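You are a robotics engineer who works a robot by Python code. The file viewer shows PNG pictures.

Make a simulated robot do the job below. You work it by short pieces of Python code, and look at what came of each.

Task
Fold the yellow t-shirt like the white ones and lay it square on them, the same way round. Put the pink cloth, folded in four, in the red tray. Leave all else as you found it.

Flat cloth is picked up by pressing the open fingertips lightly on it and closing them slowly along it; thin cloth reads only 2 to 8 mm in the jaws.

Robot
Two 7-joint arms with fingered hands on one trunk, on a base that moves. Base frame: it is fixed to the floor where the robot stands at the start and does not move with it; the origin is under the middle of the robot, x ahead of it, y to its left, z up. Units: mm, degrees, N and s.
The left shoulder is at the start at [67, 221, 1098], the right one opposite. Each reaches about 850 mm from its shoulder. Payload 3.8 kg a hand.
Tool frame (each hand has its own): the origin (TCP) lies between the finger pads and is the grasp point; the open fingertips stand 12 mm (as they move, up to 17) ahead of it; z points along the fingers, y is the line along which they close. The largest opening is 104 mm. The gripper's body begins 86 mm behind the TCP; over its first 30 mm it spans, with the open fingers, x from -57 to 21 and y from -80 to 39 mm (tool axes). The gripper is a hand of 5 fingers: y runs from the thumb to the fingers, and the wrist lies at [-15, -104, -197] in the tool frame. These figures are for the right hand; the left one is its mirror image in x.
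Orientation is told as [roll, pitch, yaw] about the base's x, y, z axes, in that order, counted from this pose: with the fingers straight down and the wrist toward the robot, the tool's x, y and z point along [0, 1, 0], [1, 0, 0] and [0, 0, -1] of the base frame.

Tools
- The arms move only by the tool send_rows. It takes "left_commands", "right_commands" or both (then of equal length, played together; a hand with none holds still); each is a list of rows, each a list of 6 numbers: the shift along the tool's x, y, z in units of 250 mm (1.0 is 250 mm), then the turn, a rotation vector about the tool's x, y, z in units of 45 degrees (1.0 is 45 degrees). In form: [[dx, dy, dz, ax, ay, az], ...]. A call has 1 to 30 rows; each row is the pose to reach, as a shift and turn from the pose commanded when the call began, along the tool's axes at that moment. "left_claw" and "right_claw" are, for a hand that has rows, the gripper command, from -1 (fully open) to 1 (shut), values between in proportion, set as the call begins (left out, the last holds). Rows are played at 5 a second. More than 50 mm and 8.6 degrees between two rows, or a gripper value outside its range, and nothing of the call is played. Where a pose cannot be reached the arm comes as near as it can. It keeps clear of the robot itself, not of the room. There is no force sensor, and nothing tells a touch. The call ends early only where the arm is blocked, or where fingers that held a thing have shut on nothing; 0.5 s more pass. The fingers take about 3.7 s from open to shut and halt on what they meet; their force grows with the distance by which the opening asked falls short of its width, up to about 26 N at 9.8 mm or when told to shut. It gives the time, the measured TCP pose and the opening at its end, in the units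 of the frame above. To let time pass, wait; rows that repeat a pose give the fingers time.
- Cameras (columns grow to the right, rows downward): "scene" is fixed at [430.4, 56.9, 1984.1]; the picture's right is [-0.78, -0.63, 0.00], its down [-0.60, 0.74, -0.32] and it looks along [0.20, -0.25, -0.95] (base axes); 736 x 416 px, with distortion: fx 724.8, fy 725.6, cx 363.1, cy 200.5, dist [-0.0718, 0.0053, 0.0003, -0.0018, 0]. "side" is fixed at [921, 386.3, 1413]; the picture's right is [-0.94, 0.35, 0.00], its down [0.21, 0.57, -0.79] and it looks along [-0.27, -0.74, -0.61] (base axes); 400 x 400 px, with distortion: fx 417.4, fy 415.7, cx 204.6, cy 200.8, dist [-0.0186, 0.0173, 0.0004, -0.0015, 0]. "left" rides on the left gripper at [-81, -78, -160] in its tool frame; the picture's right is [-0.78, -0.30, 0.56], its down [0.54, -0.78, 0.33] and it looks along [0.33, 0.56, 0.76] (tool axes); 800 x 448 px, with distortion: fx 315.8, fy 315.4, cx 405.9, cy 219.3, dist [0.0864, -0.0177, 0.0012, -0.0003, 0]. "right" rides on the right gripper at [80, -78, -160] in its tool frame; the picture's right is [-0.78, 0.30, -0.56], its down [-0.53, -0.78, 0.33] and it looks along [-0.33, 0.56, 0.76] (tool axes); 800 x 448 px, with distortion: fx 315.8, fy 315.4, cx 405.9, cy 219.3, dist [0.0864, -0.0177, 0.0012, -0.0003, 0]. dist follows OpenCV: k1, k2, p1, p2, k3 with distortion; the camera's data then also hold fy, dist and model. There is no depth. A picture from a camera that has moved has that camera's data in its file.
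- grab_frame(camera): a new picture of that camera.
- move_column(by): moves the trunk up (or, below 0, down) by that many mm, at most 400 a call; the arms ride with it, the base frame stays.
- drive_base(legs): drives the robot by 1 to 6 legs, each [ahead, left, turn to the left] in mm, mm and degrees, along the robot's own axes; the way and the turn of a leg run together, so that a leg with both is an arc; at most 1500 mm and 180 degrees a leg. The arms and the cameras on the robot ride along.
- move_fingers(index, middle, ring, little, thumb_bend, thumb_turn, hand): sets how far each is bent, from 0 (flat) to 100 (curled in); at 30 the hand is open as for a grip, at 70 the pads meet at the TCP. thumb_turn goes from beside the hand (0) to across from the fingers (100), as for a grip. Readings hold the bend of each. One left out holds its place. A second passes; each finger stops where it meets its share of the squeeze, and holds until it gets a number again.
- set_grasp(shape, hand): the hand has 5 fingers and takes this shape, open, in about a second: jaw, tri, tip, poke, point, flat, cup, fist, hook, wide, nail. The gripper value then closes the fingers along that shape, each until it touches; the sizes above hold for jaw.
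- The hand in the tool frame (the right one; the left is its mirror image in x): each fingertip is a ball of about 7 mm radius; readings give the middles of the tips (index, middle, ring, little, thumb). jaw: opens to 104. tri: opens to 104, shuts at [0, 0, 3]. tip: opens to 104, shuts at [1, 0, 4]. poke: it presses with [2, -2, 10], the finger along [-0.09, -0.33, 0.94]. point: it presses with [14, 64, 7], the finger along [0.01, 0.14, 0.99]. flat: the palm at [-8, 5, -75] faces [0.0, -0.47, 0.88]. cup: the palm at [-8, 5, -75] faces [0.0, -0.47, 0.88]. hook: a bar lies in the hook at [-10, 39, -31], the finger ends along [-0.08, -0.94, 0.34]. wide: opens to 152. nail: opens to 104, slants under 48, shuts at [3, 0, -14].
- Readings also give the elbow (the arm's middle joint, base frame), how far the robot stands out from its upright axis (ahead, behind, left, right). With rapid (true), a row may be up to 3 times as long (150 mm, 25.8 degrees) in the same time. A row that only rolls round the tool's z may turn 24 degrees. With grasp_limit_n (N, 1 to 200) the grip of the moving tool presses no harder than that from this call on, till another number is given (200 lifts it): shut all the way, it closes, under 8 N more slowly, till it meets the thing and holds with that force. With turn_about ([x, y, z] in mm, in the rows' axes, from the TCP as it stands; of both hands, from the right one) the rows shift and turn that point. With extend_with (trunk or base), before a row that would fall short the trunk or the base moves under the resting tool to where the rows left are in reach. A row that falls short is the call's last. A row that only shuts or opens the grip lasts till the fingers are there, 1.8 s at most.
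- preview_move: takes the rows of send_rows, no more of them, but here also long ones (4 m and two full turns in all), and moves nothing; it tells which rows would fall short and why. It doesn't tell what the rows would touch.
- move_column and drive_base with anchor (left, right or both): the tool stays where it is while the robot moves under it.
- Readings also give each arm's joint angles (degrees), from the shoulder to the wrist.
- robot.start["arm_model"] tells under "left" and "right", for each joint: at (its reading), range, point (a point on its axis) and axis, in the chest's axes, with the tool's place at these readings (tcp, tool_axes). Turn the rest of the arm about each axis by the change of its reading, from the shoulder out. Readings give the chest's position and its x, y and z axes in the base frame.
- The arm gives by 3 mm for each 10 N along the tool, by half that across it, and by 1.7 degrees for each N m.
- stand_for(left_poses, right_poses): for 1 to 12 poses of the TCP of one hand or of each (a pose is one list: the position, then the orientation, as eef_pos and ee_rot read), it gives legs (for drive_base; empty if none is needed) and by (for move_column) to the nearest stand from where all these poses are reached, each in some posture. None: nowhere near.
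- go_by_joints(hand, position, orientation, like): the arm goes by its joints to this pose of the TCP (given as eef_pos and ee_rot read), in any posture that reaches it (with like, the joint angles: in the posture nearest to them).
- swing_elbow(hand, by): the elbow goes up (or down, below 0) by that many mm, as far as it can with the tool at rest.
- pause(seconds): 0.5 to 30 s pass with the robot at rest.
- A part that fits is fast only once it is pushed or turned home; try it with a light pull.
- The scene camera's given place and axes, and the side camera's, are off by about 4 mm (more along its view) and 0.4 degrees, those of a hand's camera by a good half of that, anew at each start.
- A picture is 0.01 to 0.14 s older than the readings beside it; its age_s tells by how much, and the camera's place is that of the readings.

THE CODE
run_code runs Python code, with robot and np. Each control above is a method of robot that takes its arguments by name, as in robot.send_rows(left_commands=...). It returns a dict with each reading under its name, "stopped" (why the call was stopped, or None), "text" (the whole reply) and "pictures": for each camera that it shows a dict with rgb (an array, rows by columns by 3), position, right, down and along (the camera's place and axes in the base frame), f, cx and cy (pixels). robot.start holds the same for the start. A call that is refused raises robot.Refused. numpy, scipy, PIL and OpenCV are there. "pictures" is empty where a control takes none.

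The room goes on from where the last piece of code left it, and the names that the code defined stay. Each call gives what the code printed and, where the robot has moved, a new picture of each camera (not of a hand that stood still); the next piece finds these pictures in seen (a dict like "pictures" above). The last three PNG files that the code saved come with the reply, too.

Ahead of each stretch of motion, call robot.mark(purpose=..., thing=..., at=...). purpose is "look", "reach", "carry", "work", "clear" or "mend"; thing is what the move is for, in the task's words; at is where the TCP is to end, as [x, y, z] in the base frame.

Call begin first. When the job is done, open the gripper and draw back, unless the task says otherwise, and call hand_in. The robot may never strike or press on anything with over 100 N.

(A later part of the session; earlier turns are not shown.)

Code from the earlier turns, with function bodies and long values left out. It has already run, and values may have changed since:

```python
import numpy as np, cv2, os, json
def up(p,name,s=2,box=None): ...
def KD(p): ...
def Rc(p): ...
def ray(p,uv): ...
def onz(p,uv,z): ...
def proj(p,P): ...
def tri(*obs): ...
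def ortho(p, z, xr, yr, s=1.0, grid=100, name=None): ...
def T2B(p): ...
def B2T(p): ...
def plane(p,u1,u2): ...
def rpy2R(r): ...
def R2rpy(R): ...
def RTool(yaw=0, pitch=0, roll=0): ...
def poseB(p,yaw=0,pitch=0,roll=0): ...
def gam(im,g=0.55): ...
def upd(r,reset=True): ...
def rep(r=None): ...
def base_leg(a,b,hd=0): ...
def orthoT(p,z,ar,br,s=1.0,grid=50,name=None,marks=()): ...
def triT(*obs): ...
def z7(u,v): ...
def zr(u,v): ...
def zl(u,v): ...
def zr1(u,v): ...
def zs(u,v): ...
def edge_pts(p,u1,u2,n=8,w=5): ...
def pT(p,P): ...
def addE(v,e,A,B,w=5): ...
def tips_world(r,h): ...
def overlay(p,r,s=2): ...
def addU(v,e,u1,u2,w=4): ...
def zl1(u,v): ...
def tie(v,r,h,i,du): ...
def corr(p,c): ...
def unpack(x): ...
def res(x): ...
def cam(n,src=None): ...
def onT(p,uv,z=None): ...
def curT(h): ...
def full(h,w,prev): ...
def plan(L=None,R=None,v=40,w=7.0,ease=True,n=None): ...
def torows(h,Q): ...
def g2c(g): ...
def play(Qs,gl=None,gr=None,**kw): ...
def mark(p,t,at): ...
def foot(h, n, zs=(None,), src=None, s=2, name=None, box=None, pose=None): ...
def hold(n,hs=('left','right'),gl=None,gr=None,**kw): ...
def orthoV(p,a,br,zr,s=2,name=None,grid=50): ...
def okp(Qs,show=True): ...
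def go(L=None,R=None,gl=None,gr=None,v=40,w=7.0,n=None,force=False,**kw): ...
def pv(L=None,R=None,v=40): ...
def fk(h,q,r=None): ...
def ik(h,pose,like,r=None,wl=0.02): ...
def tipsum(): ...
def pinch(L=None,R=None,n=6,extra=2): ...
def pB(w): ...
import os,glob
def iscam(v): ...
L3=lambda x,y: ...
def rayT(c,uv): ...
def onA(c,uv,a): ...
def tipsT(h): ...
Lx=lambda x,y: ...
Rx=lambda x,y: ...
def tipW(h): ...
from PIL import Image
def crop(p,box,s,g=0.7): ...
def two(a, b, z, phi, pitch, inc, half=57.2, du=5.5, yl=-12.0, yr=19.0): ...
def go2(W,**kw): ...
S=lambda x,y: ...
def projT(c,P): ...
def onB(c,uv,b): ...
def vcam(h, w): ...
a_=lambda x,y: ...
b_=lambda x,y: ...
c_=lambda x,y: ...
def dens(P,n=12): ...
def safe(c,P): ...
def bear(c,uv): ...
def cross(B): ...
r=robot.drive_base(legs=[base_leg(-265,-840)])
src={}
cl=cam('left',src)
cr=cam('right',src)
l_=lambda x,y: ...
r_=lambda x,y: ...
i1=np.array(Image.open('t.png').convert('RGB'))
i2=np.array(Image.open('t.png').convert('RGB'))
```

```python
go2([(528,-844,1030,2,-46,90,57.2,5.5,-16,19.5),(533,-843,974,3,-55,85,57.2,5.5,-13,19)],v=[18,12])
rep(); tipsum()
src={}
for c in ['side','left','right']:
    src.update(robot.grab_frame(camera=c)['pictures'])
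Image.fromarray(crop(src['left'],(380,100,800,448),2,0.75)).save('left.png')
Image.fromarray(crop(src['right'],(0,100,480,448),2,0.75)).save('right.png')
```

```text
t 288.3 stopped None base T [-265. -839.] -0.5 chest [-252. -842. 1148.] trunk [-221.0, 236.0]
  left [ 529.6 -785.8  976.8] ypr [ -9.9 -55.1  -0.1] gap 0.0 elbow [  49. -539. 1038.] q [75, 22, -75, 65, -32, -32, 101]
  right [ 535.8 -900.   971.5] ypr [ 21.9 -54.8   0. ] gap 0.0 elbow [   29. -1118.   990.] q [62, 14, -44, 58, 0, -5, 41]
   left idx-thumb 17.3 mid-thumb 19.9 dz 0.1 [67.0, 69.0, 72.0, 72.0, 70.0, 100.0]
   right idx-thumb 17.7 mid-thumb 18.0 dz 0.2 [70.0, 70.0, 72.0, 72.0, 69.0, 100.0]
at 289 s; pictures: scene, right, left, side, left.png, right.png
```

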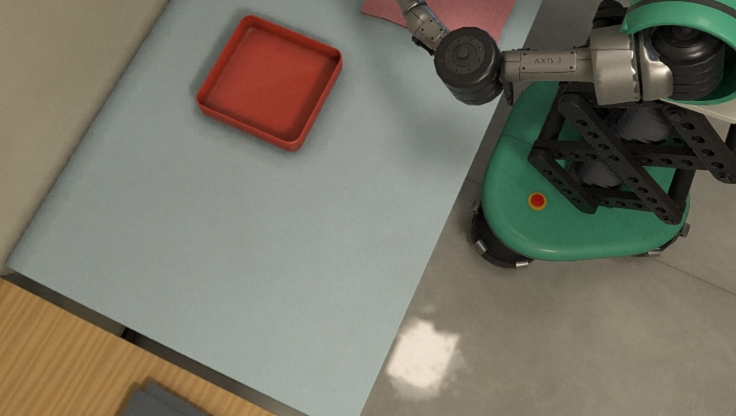

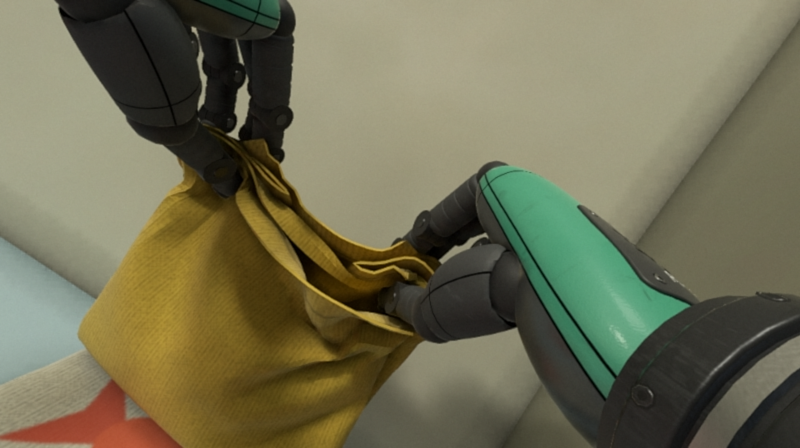

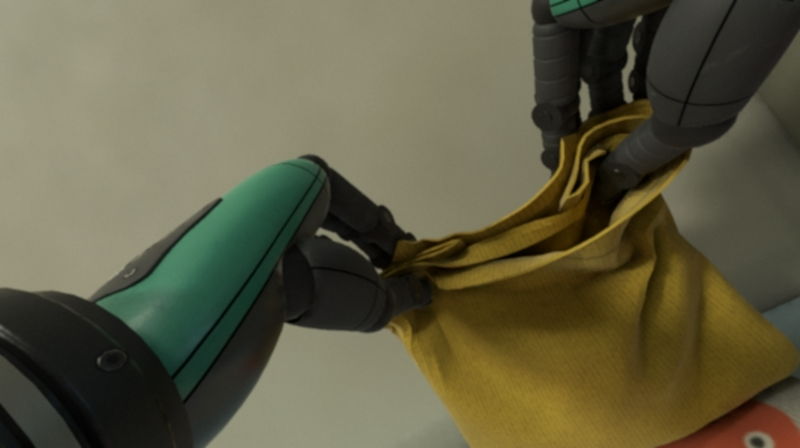

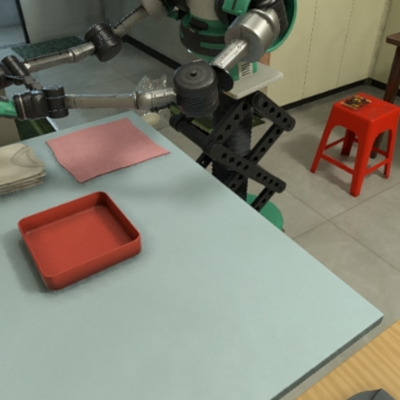

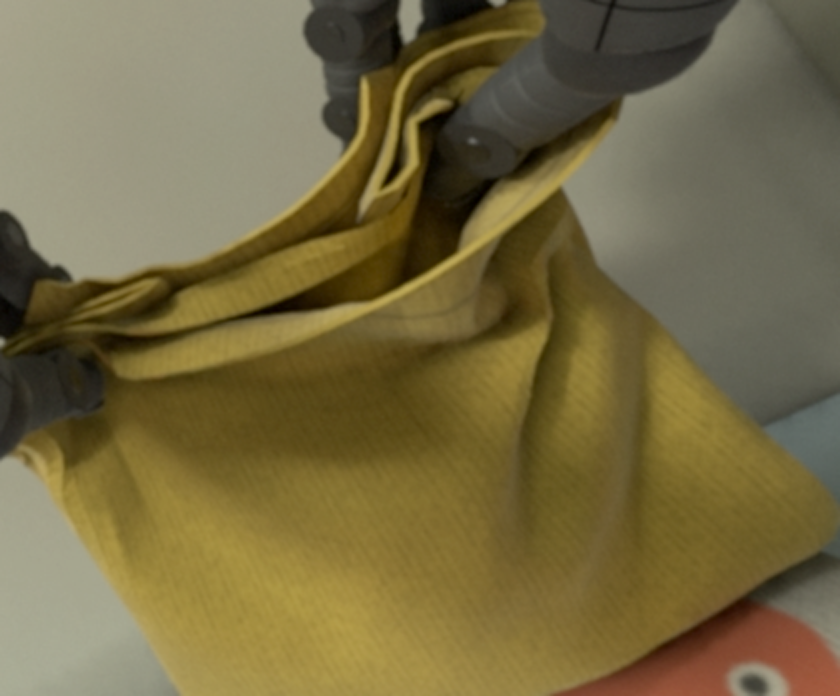

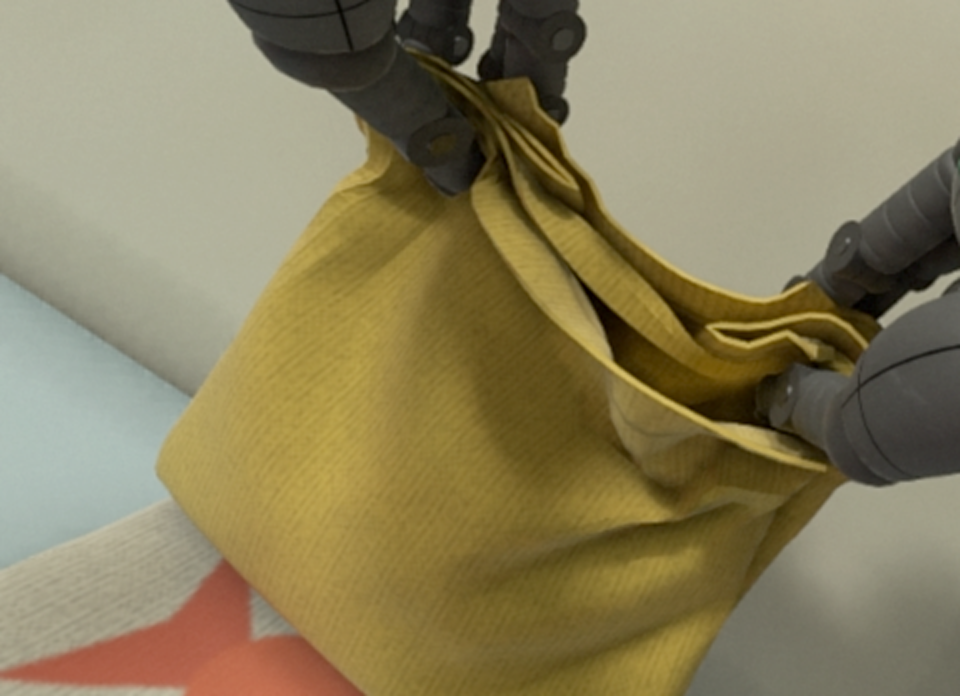

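```python
cl=cam('left',src); cr=cam('right',src)
def o2(z,ar,br,s=3.0,name='o1.png'):
    ii=[]
    for c in (cam('left',src),cam('right',src)):
        orthoT(c,z,ar,br,s,grid=20,name=name); ii.append(np.array(Image.open(name).convert('RGB')))
    Image.fromarray(np.hstack(ii)).save(name)
o2(821,(460,660),(-1000,-700))
```

```text
at 289 s; pictures: o1.png
```

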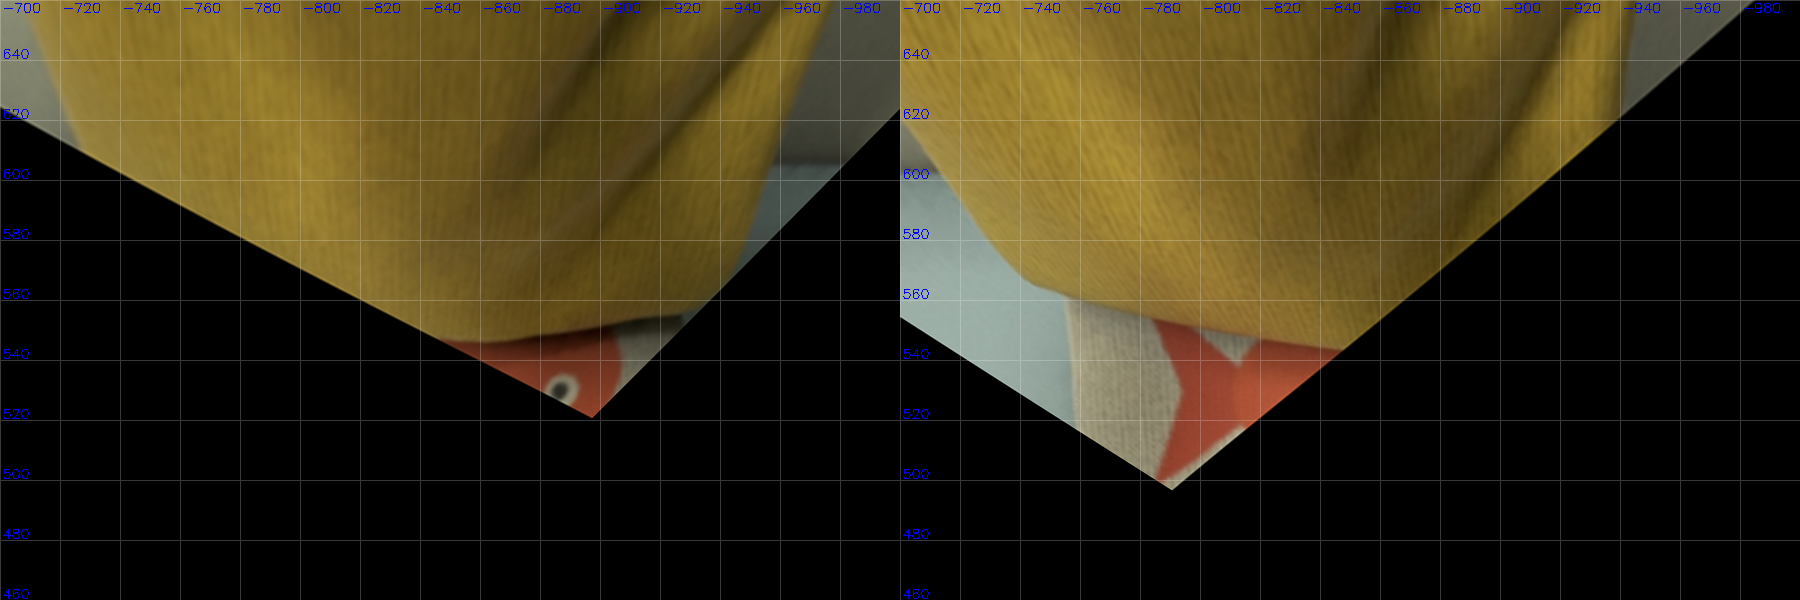

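```python
go2([(545,-843,996,3,-57,88,57.2,5.5,-13,19),(553,-843,994,3,-58,88,57.2,5.5,-13,19),(549,-843,977,3,-58,85,57.2,5.5,-13,19),(520,-845,966,3,-58,72,57.2,5.5,-13,19),(492,-846,952,3,-58,58,57.2,5.5,-13,19)],v=[10,6,8,10,12])
rep(); tipsum()
src={}
for c in ['side','left','right']:
    src.update(robot.grab_frame(camera=c)['pictures'])
o2(821,(460,660),(-1000,-700))
```

```text
t 292.4 stopped None base T [-265. -839.] -0.5 chest [-252. -842. 1148.] trunk [-221.0, 236.0]
  left [ 487.8 -789.1  954.9] ypr [-10.1 -57.9   0.1] gap 0.0 elbow [  28. -516. 1010.] q [68, 27, -73, 76, -41, -38, 104]
  right [ 496.5 -902.9  950.4] ypr [ 21.9 -58.    0. ] gap 0.0 elbow [  -10. -1122.   941.] q [49, 15, -34, 70, -4, -5, 36]
   left idx-thumb 17.3 mid-thumb 19.9 dz 0.6 [67.0, 69.0, 72.0, 72.0, 70.0, 100.0]
   right idx-thumb 17.7 mid-thumb 18.0 dz 0.7 [70.0, 70.0, 72.0, 72.0, 69.0, 100.0]
at 293 s; pictures: scene, right, left, side, o1.png
```

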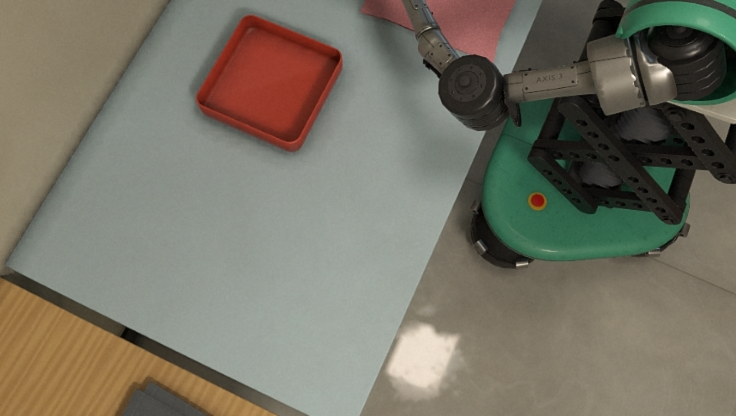

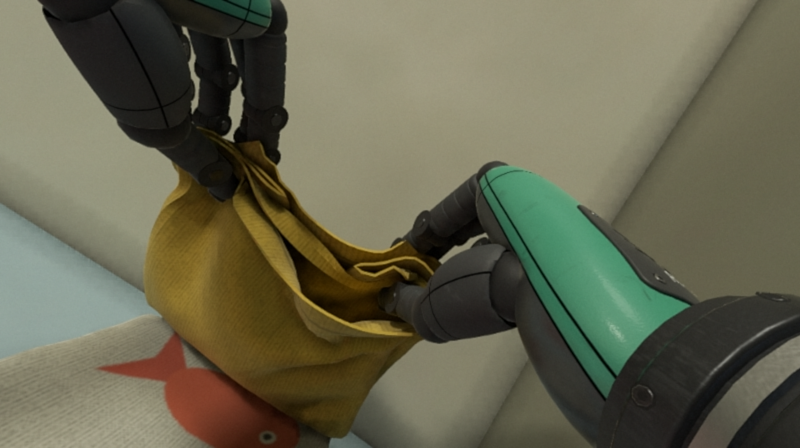

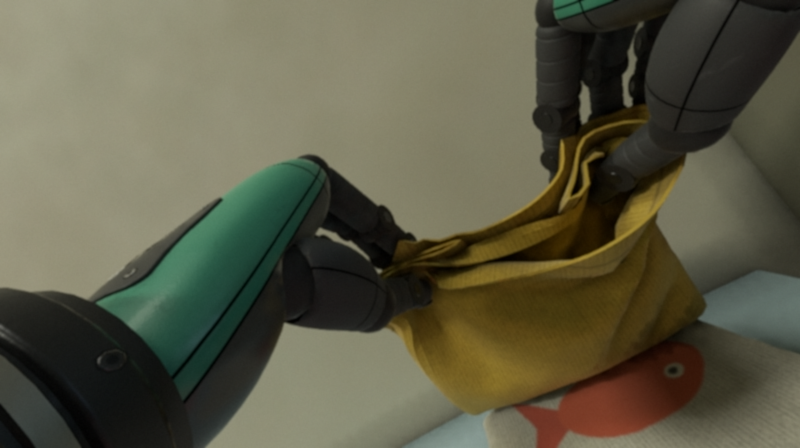

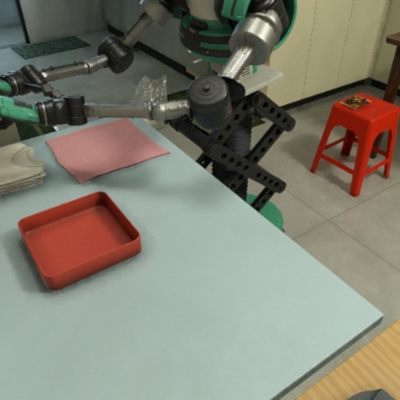

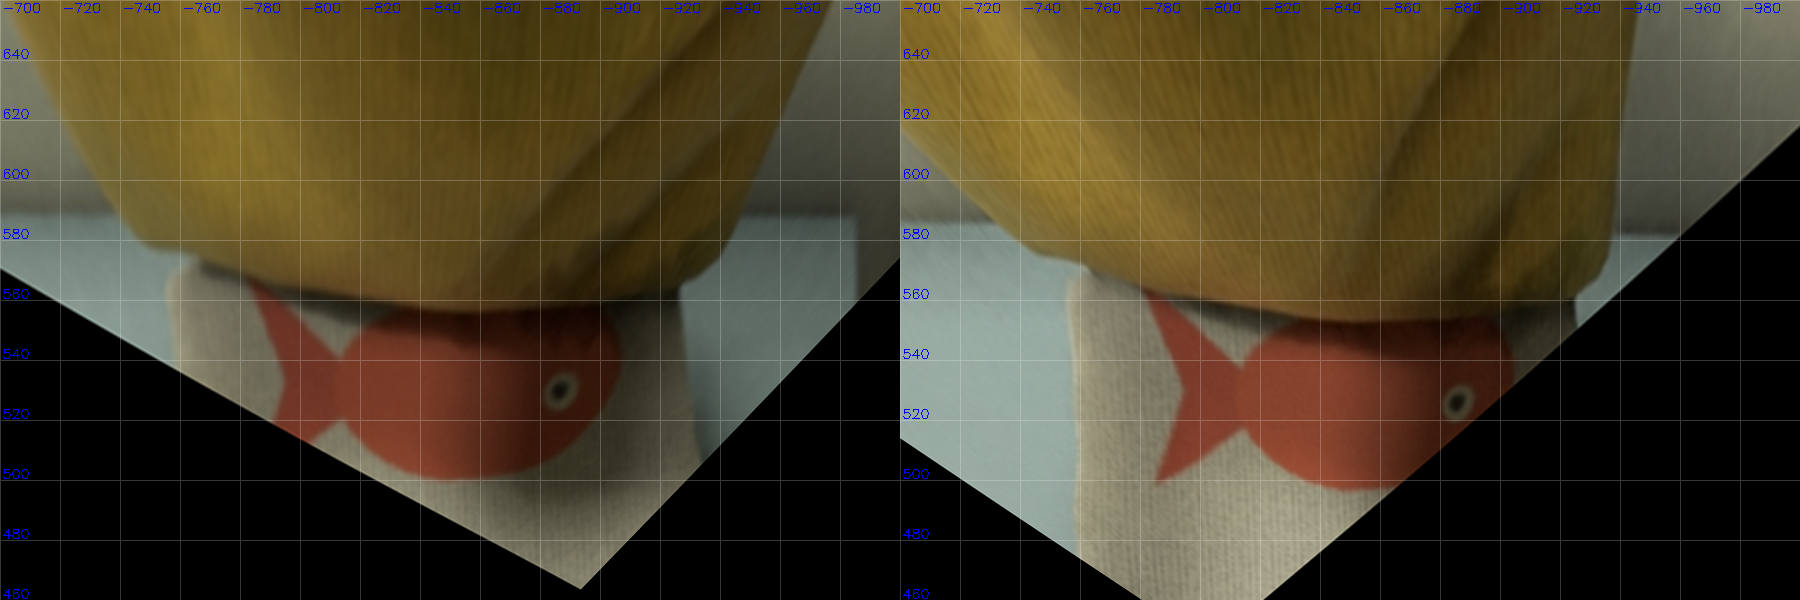

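```python
go2([(455,-847.5,928,3,-58,42,57.2,5.5,-13,19),(424,-849,895,3,-57,26,57.2,5.5,-13,19),(407,-850,862,3,-56,12,57.2,5.5,-13,19)],v=12)
rep(); tipsum()
src={}
for c in ['side','left','right']:
    src.update(robot.grab_frame(camera=c)['pictures'])
Image.fromarray(crop(src['left'],(340,60,800,448),2,0.65)).save('left.png')
Image.fromarray(crop(src['right'],(0,60,500,448),2,0.65)).save('right.png')
Image.fromarray(crop(src['side'],(0,90,110,210),8,0.8)).save('side.png')
```

```text
t 295.5 stopped None base T [-265. -839.] -0.5 chest [-252. -842. 1148.] trunk [-221.0, 236.0]
  left [ 400.9 -792.7  863.1] ypr [-10.  -56.    0.1] gap 0.0 elbow [ -13. -490.  970.] q [56, 32, -77, 89, -50, -48, 109]
  right [ 412.8 -907.3  861.8] ypr [ 21.9 -56.3  -0.1] gap 0.0 elbow [  -96. -1123.   881.] q [28, 14, -26, 84, -11, -3, 31]
   left idx-thumb 17.3 mid-thumb 19.9 dz 0.5 [67.0, 69.0, 72.0, 72.0, 70.0, 100.0]
   right idx-thumb 17.7 mid-thumb 18.0 dz 0.4 [70.0, 70.0, 72.0, 72.0, 69.0, 100.0]
at 296 s; pictures: scene, right, left, side, left.png, right.png, side.png
```

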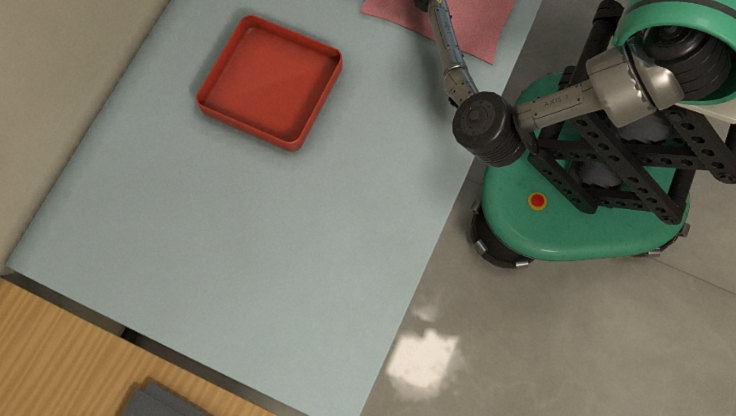

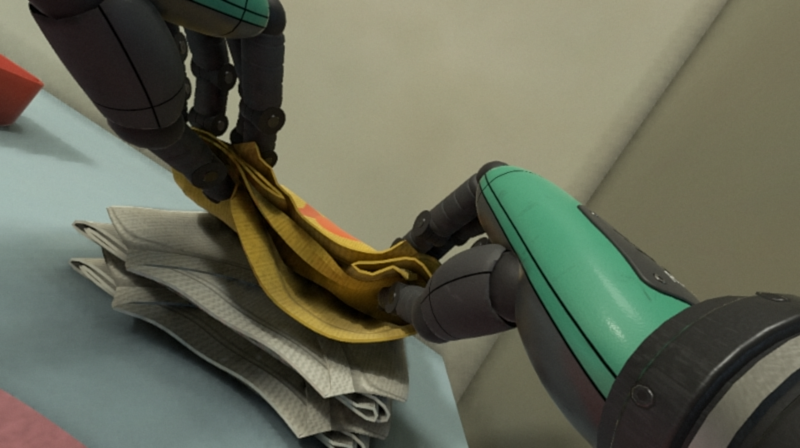

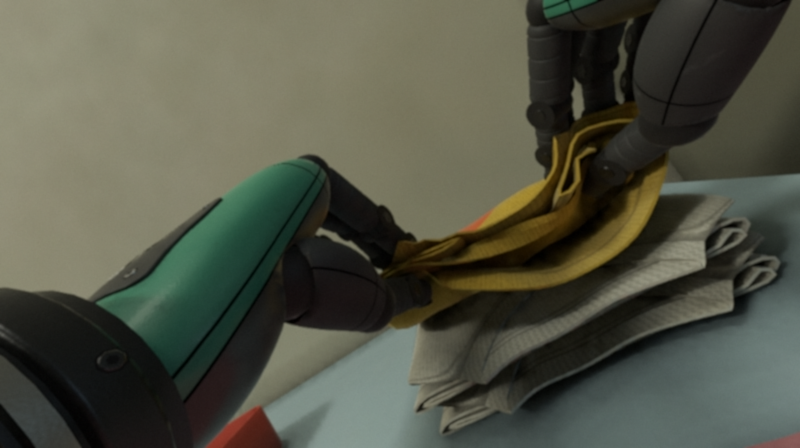

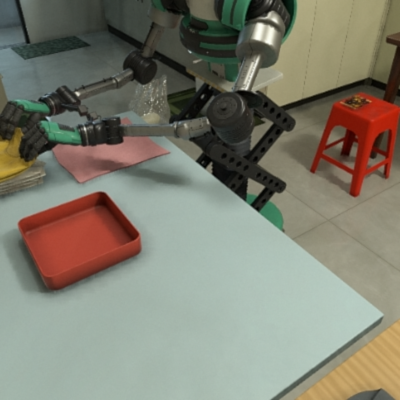

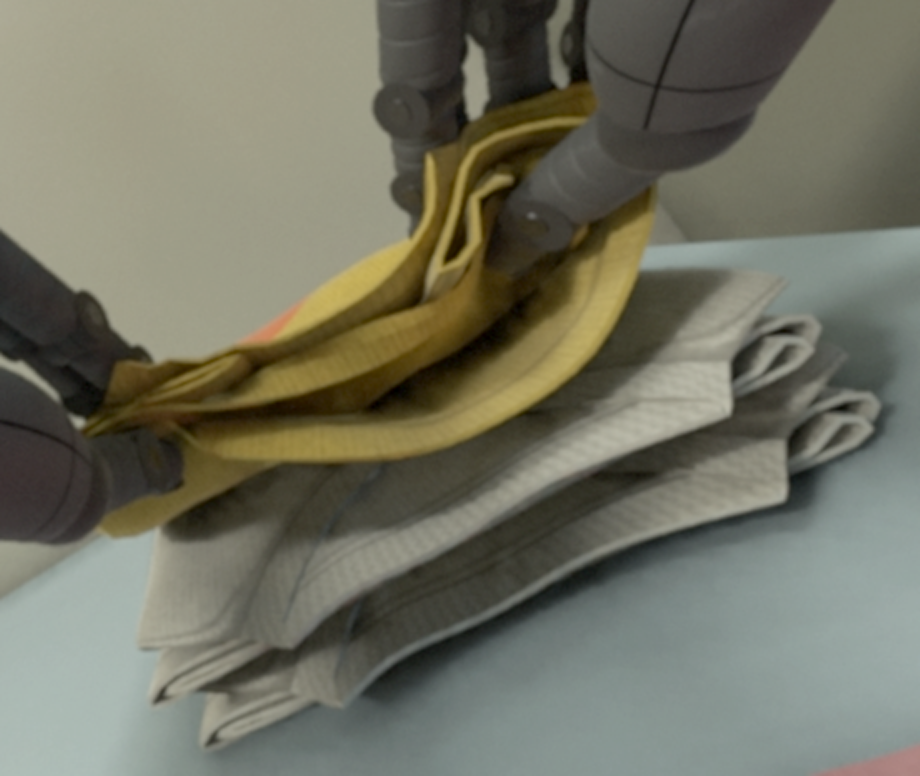

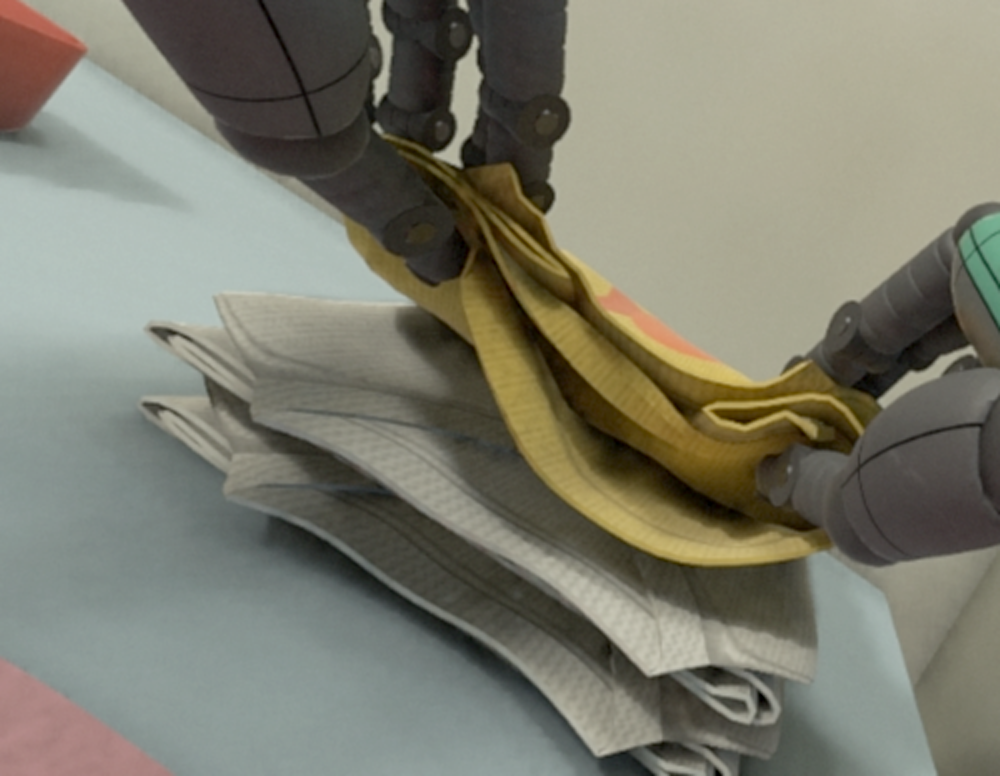

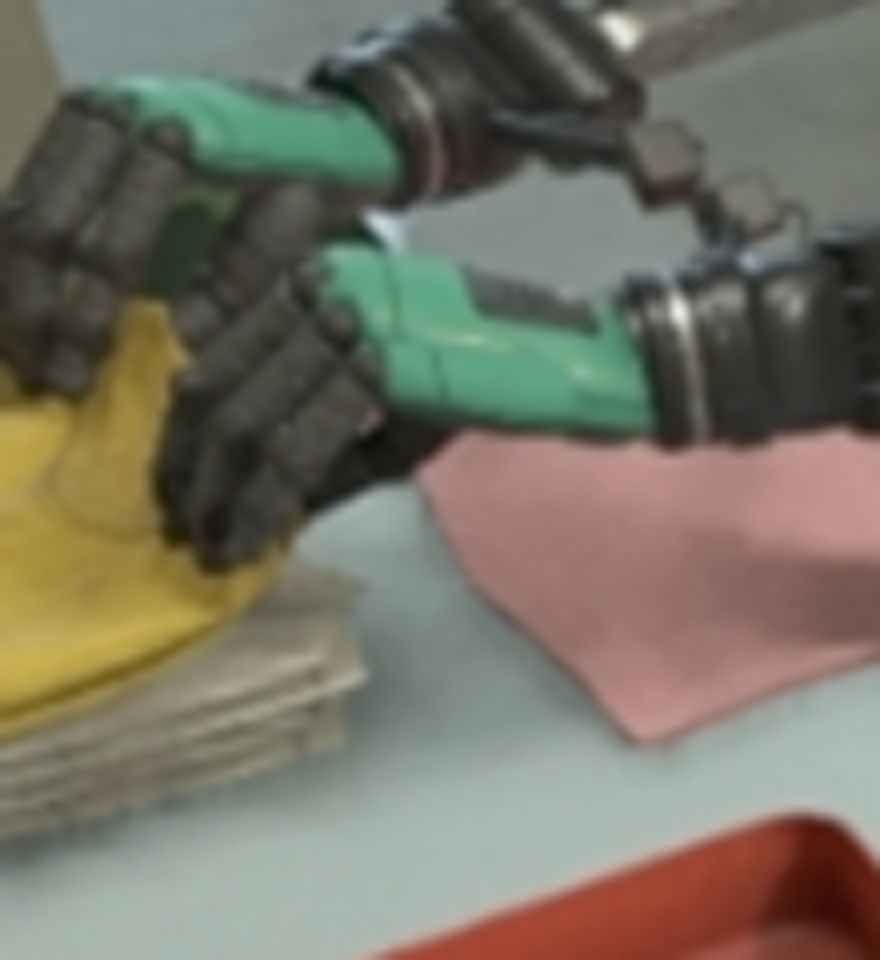

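```python
cl=cam('left',src); cr=cam('right',src); cs=cam('side',src)
l_=lambda x,y:(cl,(340+x/2-.25,60+y/2-.25)); r_=lambda x,y:(cr,(x/2-.25,60+y/2-.25))
for n,a,b in [('W shL',(138,645),(215,294)),('W neckL',(290,648),(252,417)),('W neckR',(731,412),(650,675)),('W shR',(787,280),(812,680)),('W hemL',(152,702),(146,326)),('W2 hemL',(203,747),(141,403)),('W2 neckL',(343,707),(225,494)),('W2 neckR',(787,498),(598,755)),('Y neckL',(115,363),(512,165)),('Y neckR',(428,155),(812,362))]:
    print(n,triT(l_(*a),r_(*b)))
print(tipW('left').round(0)); print(tipW('right').round(0))
```

```text
W shL (array([ 380., -766.,  820.]), [0.5, 0.5])
W neckL (array([ 357., -806.,  813.]), [0.6, 0.6])
W neckR (array([ 363., -905.,  812.]), [1.0, 1.0])
W shR (array([ 392., -942.,  817.]), [0.6, 0.6])
W hemL (array([ 372., -765.,  810.]), [0.7, 0.7])
W2 hemL (array([ 385., -764.,  787.]), [0.5, 0.5])
W2 neckL (array([ 363., -807.,  794.]), [0.4, 0.4])
W2 neckR (array([ 366., -905.,  791.]), [0.9, 0.9])
Y neckL (array([ 387., -802.,  885.]), [0.3, 0.3])
Y neckR (array([ 391., -897.,  886.]), [0.5, 0.5])
[[ 407. -801.  865.]
 [ 411. -786.  864.]
 [ 407. -766.  862.]
 [ 401. -749.  871.]
 [ 398. -794.  851.]]
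[[ 415. -898.  863.]
 [ 423. -912.  861.]
 [ 423. -934.  862.]
 [ 421. -950.  870.]
 [ 409. -908.  849.]]
at 296 s; pictures: none, as the robot has not moved
```

```python
go2([(398,-854,846,3.3,-56,5,57.2,5.5,-13,19)],v=6)
rep()
mark('clear','yellow t-shirt, let go on the stack',[335,-854,880])
L,R=two(396,-854,849,3.3,-55,5,57.2,5.5,-13,19)
Q=plan([L],[R],n=3,ease=False); play(Q,gl=24,gr=24)
rep(); print(tipW('left').round(0)[[1,4]]); print(tipW('right').round(0)[[1,4]])
go2([(372,-855,851,3.3,-53,5,57.2,5.5,-14,19),(345,-856,856,3.3,-50,5,58,5.5,-15,19),(322,-856,885,3,-42,5,62,5.5,-18,19)],v=[7,9,14])
rep()
src={}
for c in ['side','left','right']:
    src.update(robot.grab_frame(camera=c)['pictures'])
Image.fromarray(crop(src['left'],(340,60,800,448),2,0.65)).save('left.png')
Image.fromarray(crop(src['right'],(0,60,500,448),2,0.65)).save('right.png')
Image.fromarray(crop(src['side'],(0,90,110,210),8,0.8)).save('side.png')
```

```text
t 297.0 stopped None base T [-265. -839.] -0.5 chest [-252. -842. 1148.] trunk [-221.0, 236.0]
  left [ 391.4 -797.3  847. ] ypr [-10.  -56.    0.1] gap 0.0 elbow [ -18. -493.  962.] q [54, 32, -77, 88, -53, -49, 110]
  right [ 403.9 -911.   846.5] ypr [ 22.4 -55.9  -0.1] gap 0.0 elbow [ -103. -1126.   878.] q [26, 15, -26, 84, -11, -1, 31]
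t 298.2 stopped None base T [-265. -839.] -0.5 chest [-252. -842. 1148.] trunk [-221.0, 236.0]
  left [ 389.8 -797.   850.2] ypr [ -9.5 -55.1  -0. ] gap 25.5 elbow [ -17. -491.  964.] q [54, 32, -77, 89, -50, -50, 108]
  right [ 401.6 -910.6  849.1] ypr [ 22.4 -55.   -0.2] gap 27.0 elbow [ -104. -1131.   879.] q [26, 16, -27, 85, -10, -3, 32]
[[ 406. -789.  863.]
 [ 380. -795.  830.]]
[[ 420. -916.  863.]
 [ 393. -914.  830.]]
t 301.1 stopped None base T [-265. -839.] -0.5 chest [-252. -842. 1148.] trunk [-221.0, 236.0]
  left [ 315.9 -793.8  885.3] ypr [-14.9 -42.1  -0.1] gap 22.8 elbow [ -32. -434. 1004.] q [59, 46, -78, 114, -21, -52, 88]
  right [ 327.1 -917.8  885.9] ypr [ 22. -42.  -0.] gap 23.9 elbow [ -120. -1207.   904.] q [25, 32, -34, 112, 0, -31, 36]
at 301 s; pictures: scene, right, left, side, left.png, right.png, side.png
```

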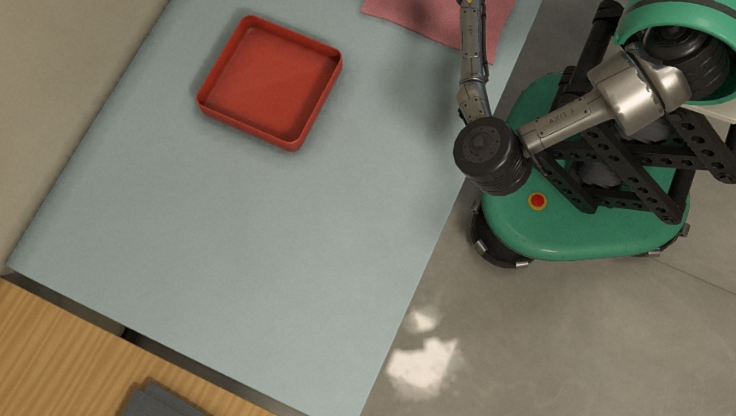

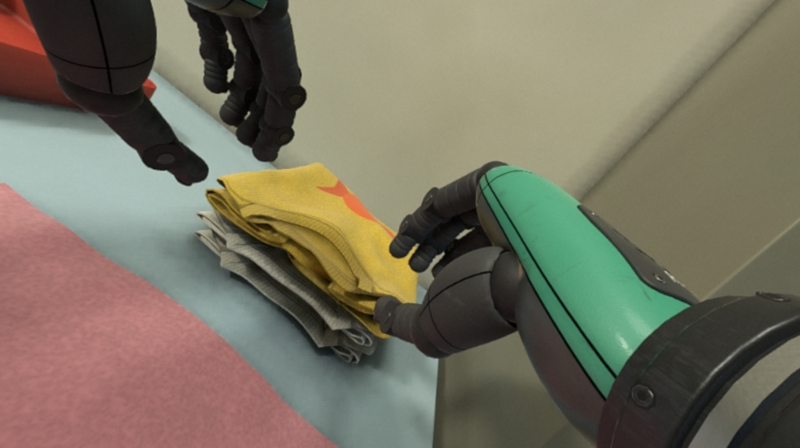

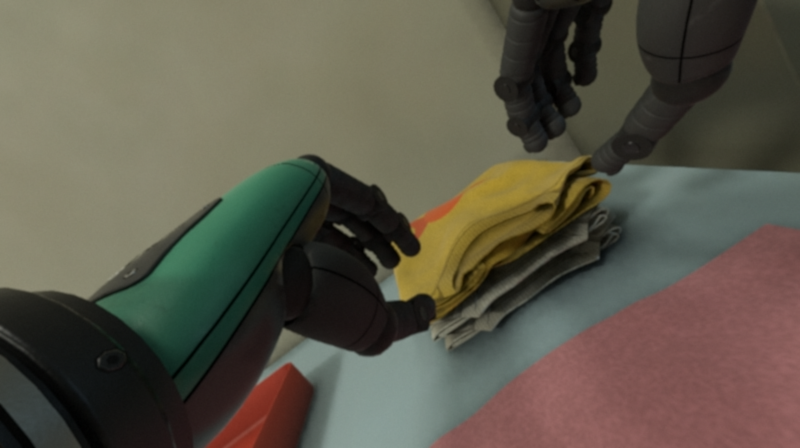

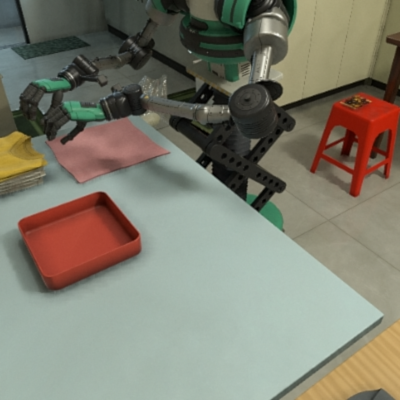

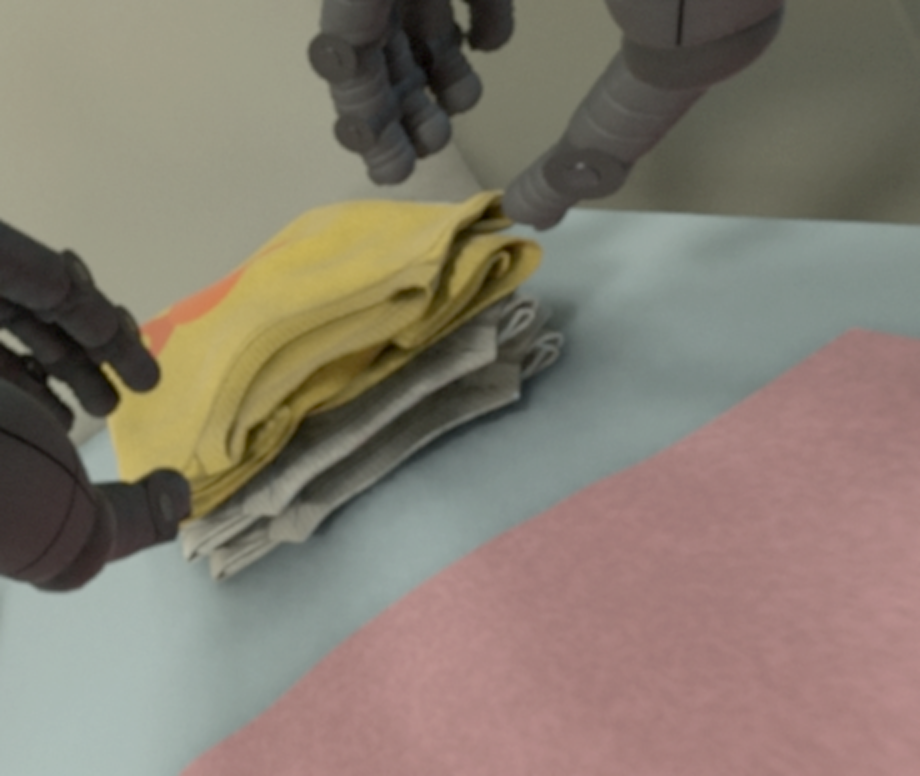

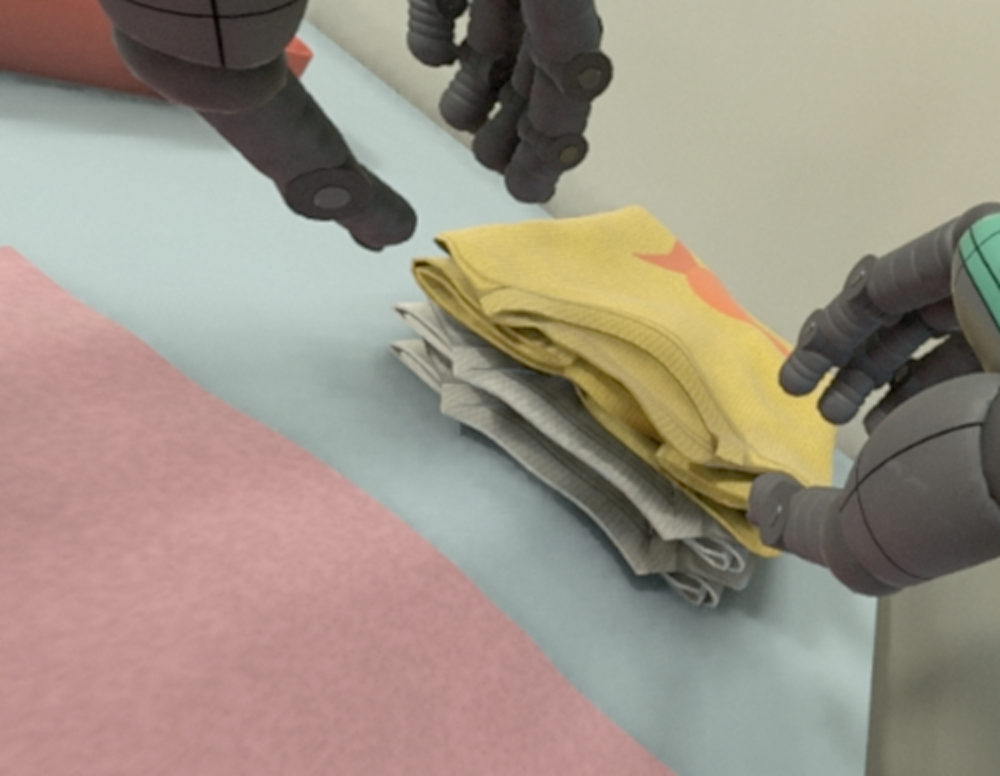

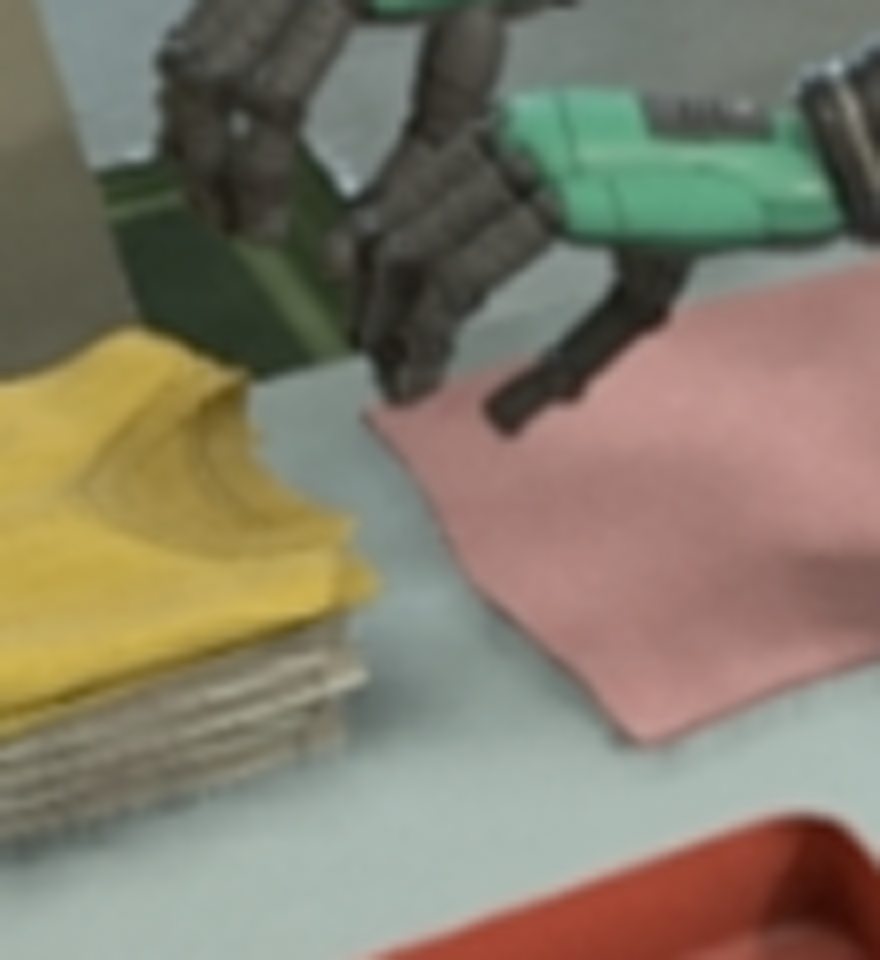

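```python
cl=cam('left',src); cr=cam('right',src); cs=cam('side',src); SV2=src
Image.fromarray(crop(src['left'],(380,130,650,370),5,0.65)).save('left.png')
Image.fromarray(crop(src['right'],(180,140,440,380),5,0.65)).save('right.png')
l_=lambda x,y:(cl,(340+x/2-.25,60+y/2-.25)); r_=lambda x,y:(cr,(x/2-.25,60+y/2-.25)); s_=lambda x,y:(cs,(x/8-.44,90+y/8-.44))
print('Y neckL',triT(l_(233,462),r_(483,312),s_(352,522)))
print('Y neckR',triT(l_(425,297),r_(712,455),s_(247,378)))
print('Y shL',triT(r_(436,240),s_(333,607)))
print('Y hemL',triT(r_(413,262),s_(378,592)))
print('Y shR',triT(l_(500,193),s_(130,330)))
print('Y farL',triT(l_(108,415),r_(638,206)))
print('Y tail near',triT(l_(158,355),r_(634,254)))
print('W hemL',triT(l_(188,557),r_(394,307),s_(368,678)))
print('W neckR',triT(l_(496,358),r_(668,540)))
```

```text
Y neckL (array([ 359., -803.,  839.]), [3.1, 2.5, 1.1])
Y neckR (array([ 363., -898.,  848.]), [0.9, 0.5, 0.5])
Y shL (array([ 380., -758.,  837.]), [1.2, 1.2])
Y hemL (array([ 364., -765.,  833.]), [0.8, 0.8])
Y shR (array([ 388., -949.,  852.]), [0.4, 0.4])
Y farL (array([ 511., -757.,  854.]), [18.6, 18.6])
Y tail near (array([ 460., -799.,  862.]), [0.7, 0.7])
W hemL (array([ 376., -763.,  807.]), [2.9, 0.7, 2.8])
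W neckR (array([ 361., -905.,  812.]), [0.3, 0.3])
at 301 s; pictures: left.png, right.png
```

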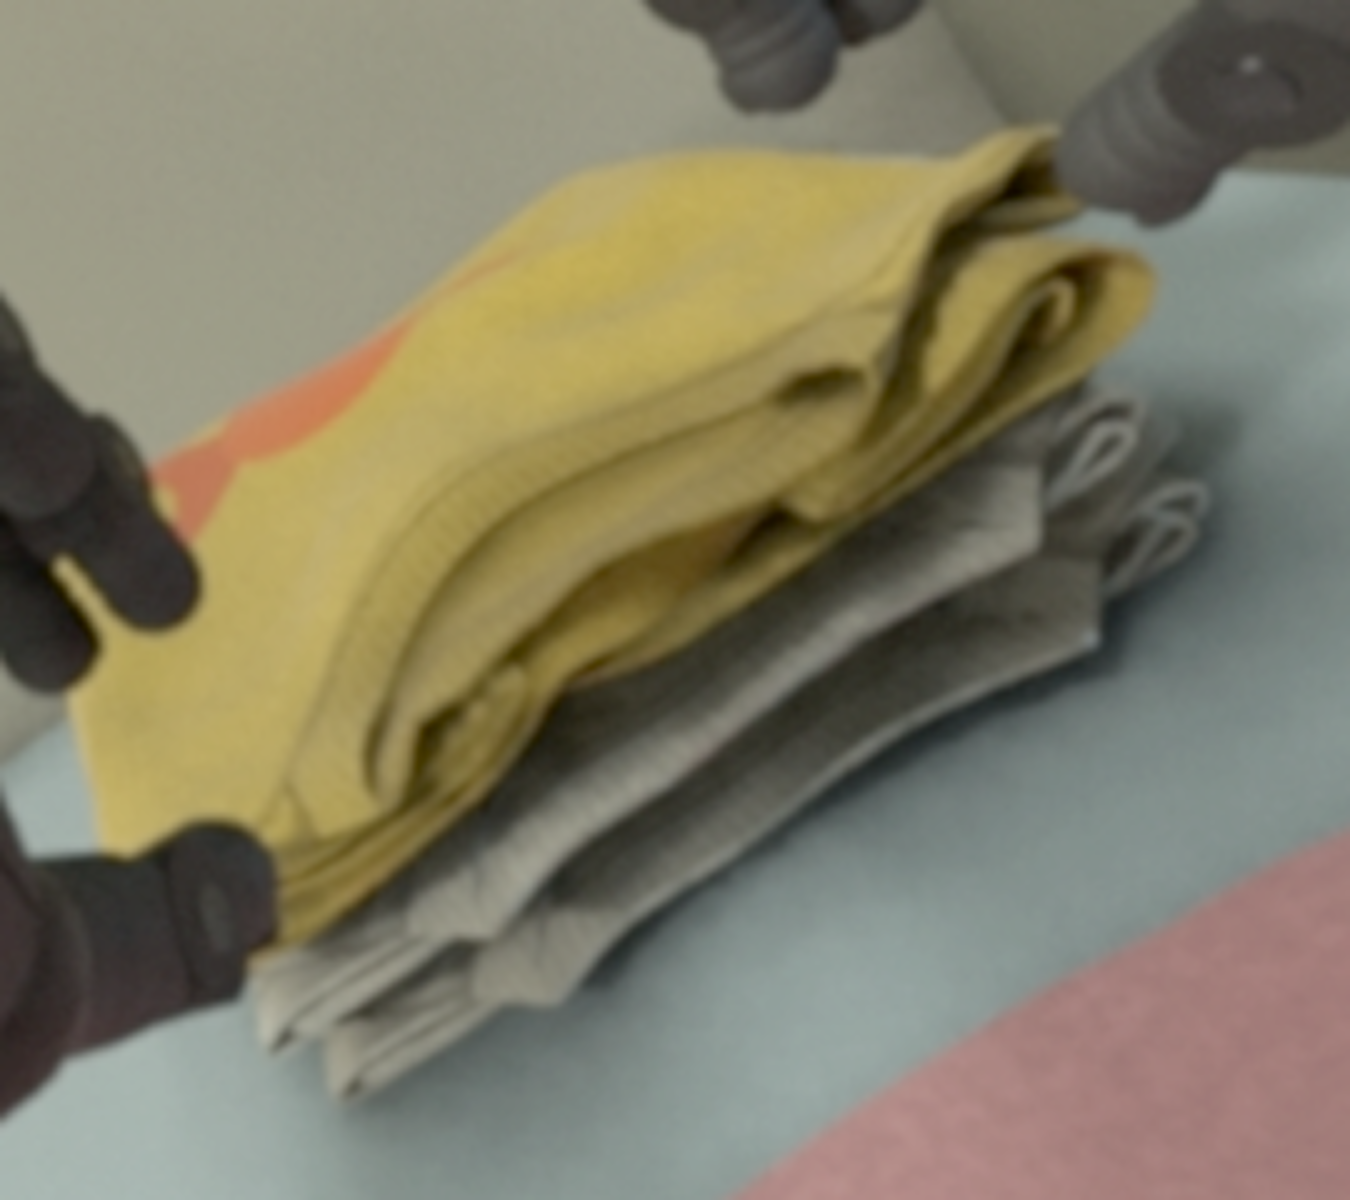

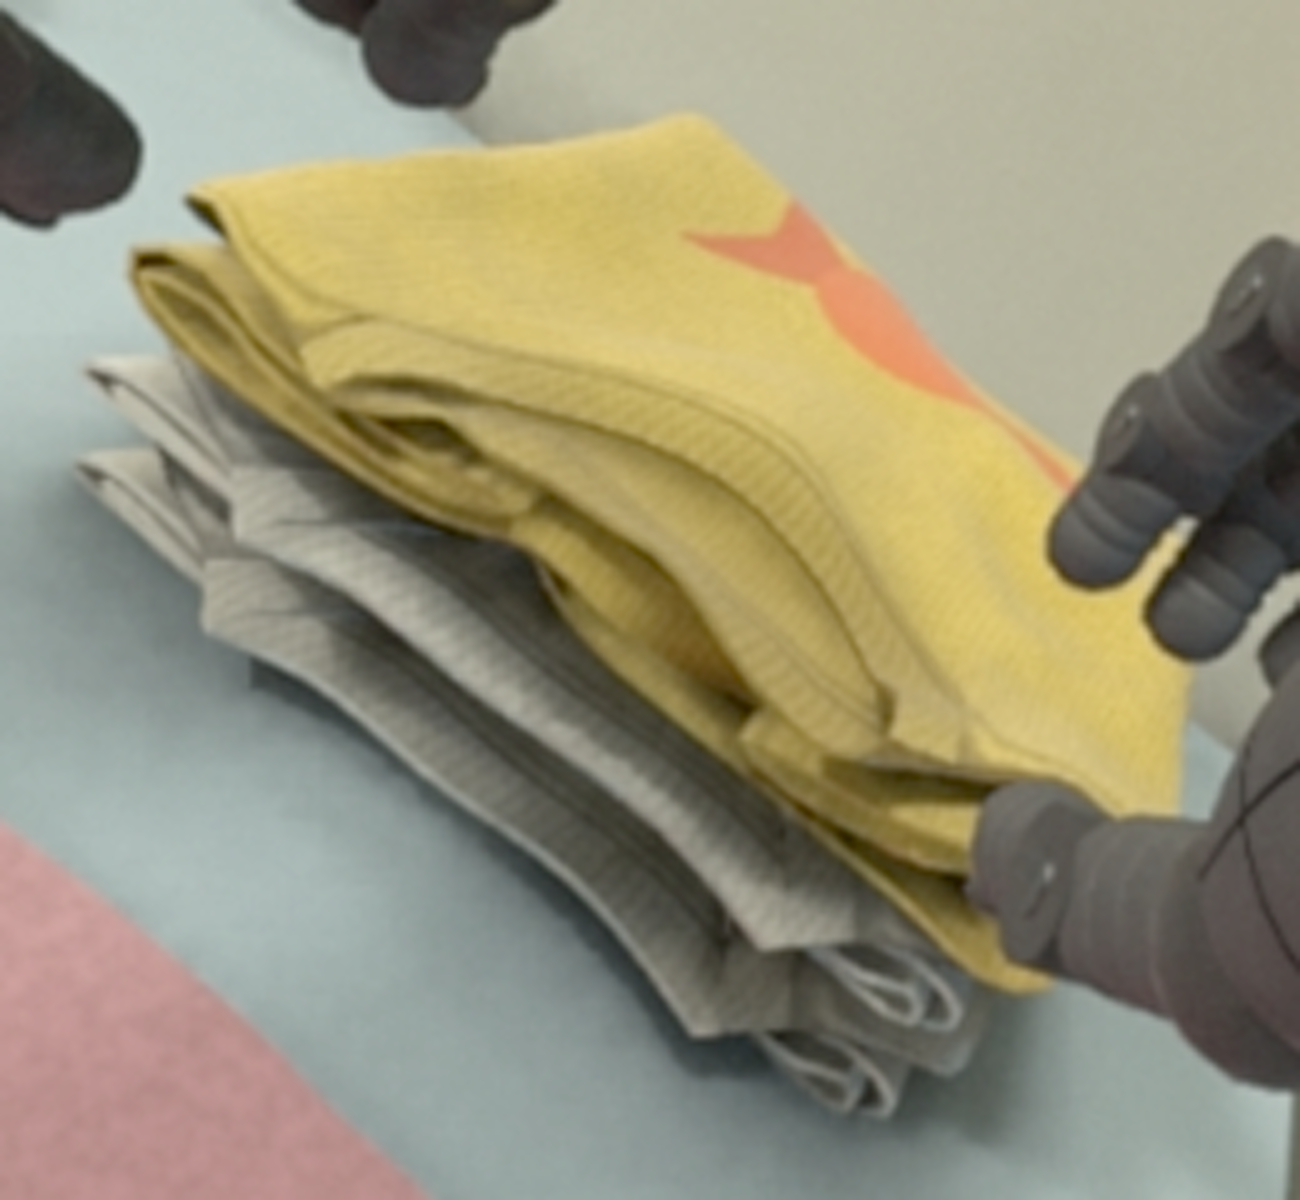

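```python
print(B2T(cl['position']).round(0),B2T(cr['position']).round(0))
for a in (430,460,490,520): print('hump',a,onA(cl,(520,160),a).round(0),onA(cl,(495,165),a).round(0))
for b in (-752,-758,-764): print('farL',onB(cr,(319,162.6),b).round(0))
for a in (545,560,570): print('far edge',a,onA(cr,(339,180),a).round(0),onA(cr,(377,221),a).round(0),onA(cl,(410,224),a).round(0),onA(cl,(460,195),a).round(0),onA(cl,(394,270),a).round(0))
print('tail junction near',triT((cl,(380+240/5,130+463/5)),(cr,(180+815/5,140+288/5))))
print('tail junction far',triT((cl,(380+222/5,130+432/5)),(cr,(180+845/5,140+268/5))))
```

```text
[ 140. -829.  951.] [ 144. -903.  954.]
hump 430 [ 430. -918.  872.] [ 430. -898.  882.]
hump 460 [ 460. -928.  864.] [ 460. -905.  875.]
hump 490 [ 490. -937.  856.] [ 490. -912.  868.]
hump 520 [ 520. -946.  848.] [ 520. -919.  861.]
farL [ 554. -752.  861.]
farL [ 538. -758.  865.]
farL [ 522. -764.  869.]
far edge 545 [ 545. -790.  862.] [ 545. -862.  851.] [ 545. -793.  860.] [ 545. -868.  851.] [ 545. -738.  823.]
far edge 560 [ 560. -786.  858.] [ 560. -860.  847.] [ 560. -792.  857.] [ 560. -869.  847.] [ 560. -734.  818.]
far edge 570 [ 570. -783.  856.] [ 570. -859.  844.] [ 570. -791.  855.] [ 570. -870.  845.] [ 570. -732.  815.]
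tail junction near (array([ 518., -814.,  854.]), [0.1, 0.1])
tail junction far (array([ 527., -815.,  861.]), [0.3, 0.3])
at 301 s; pictures: none, as the robot has not moved
```

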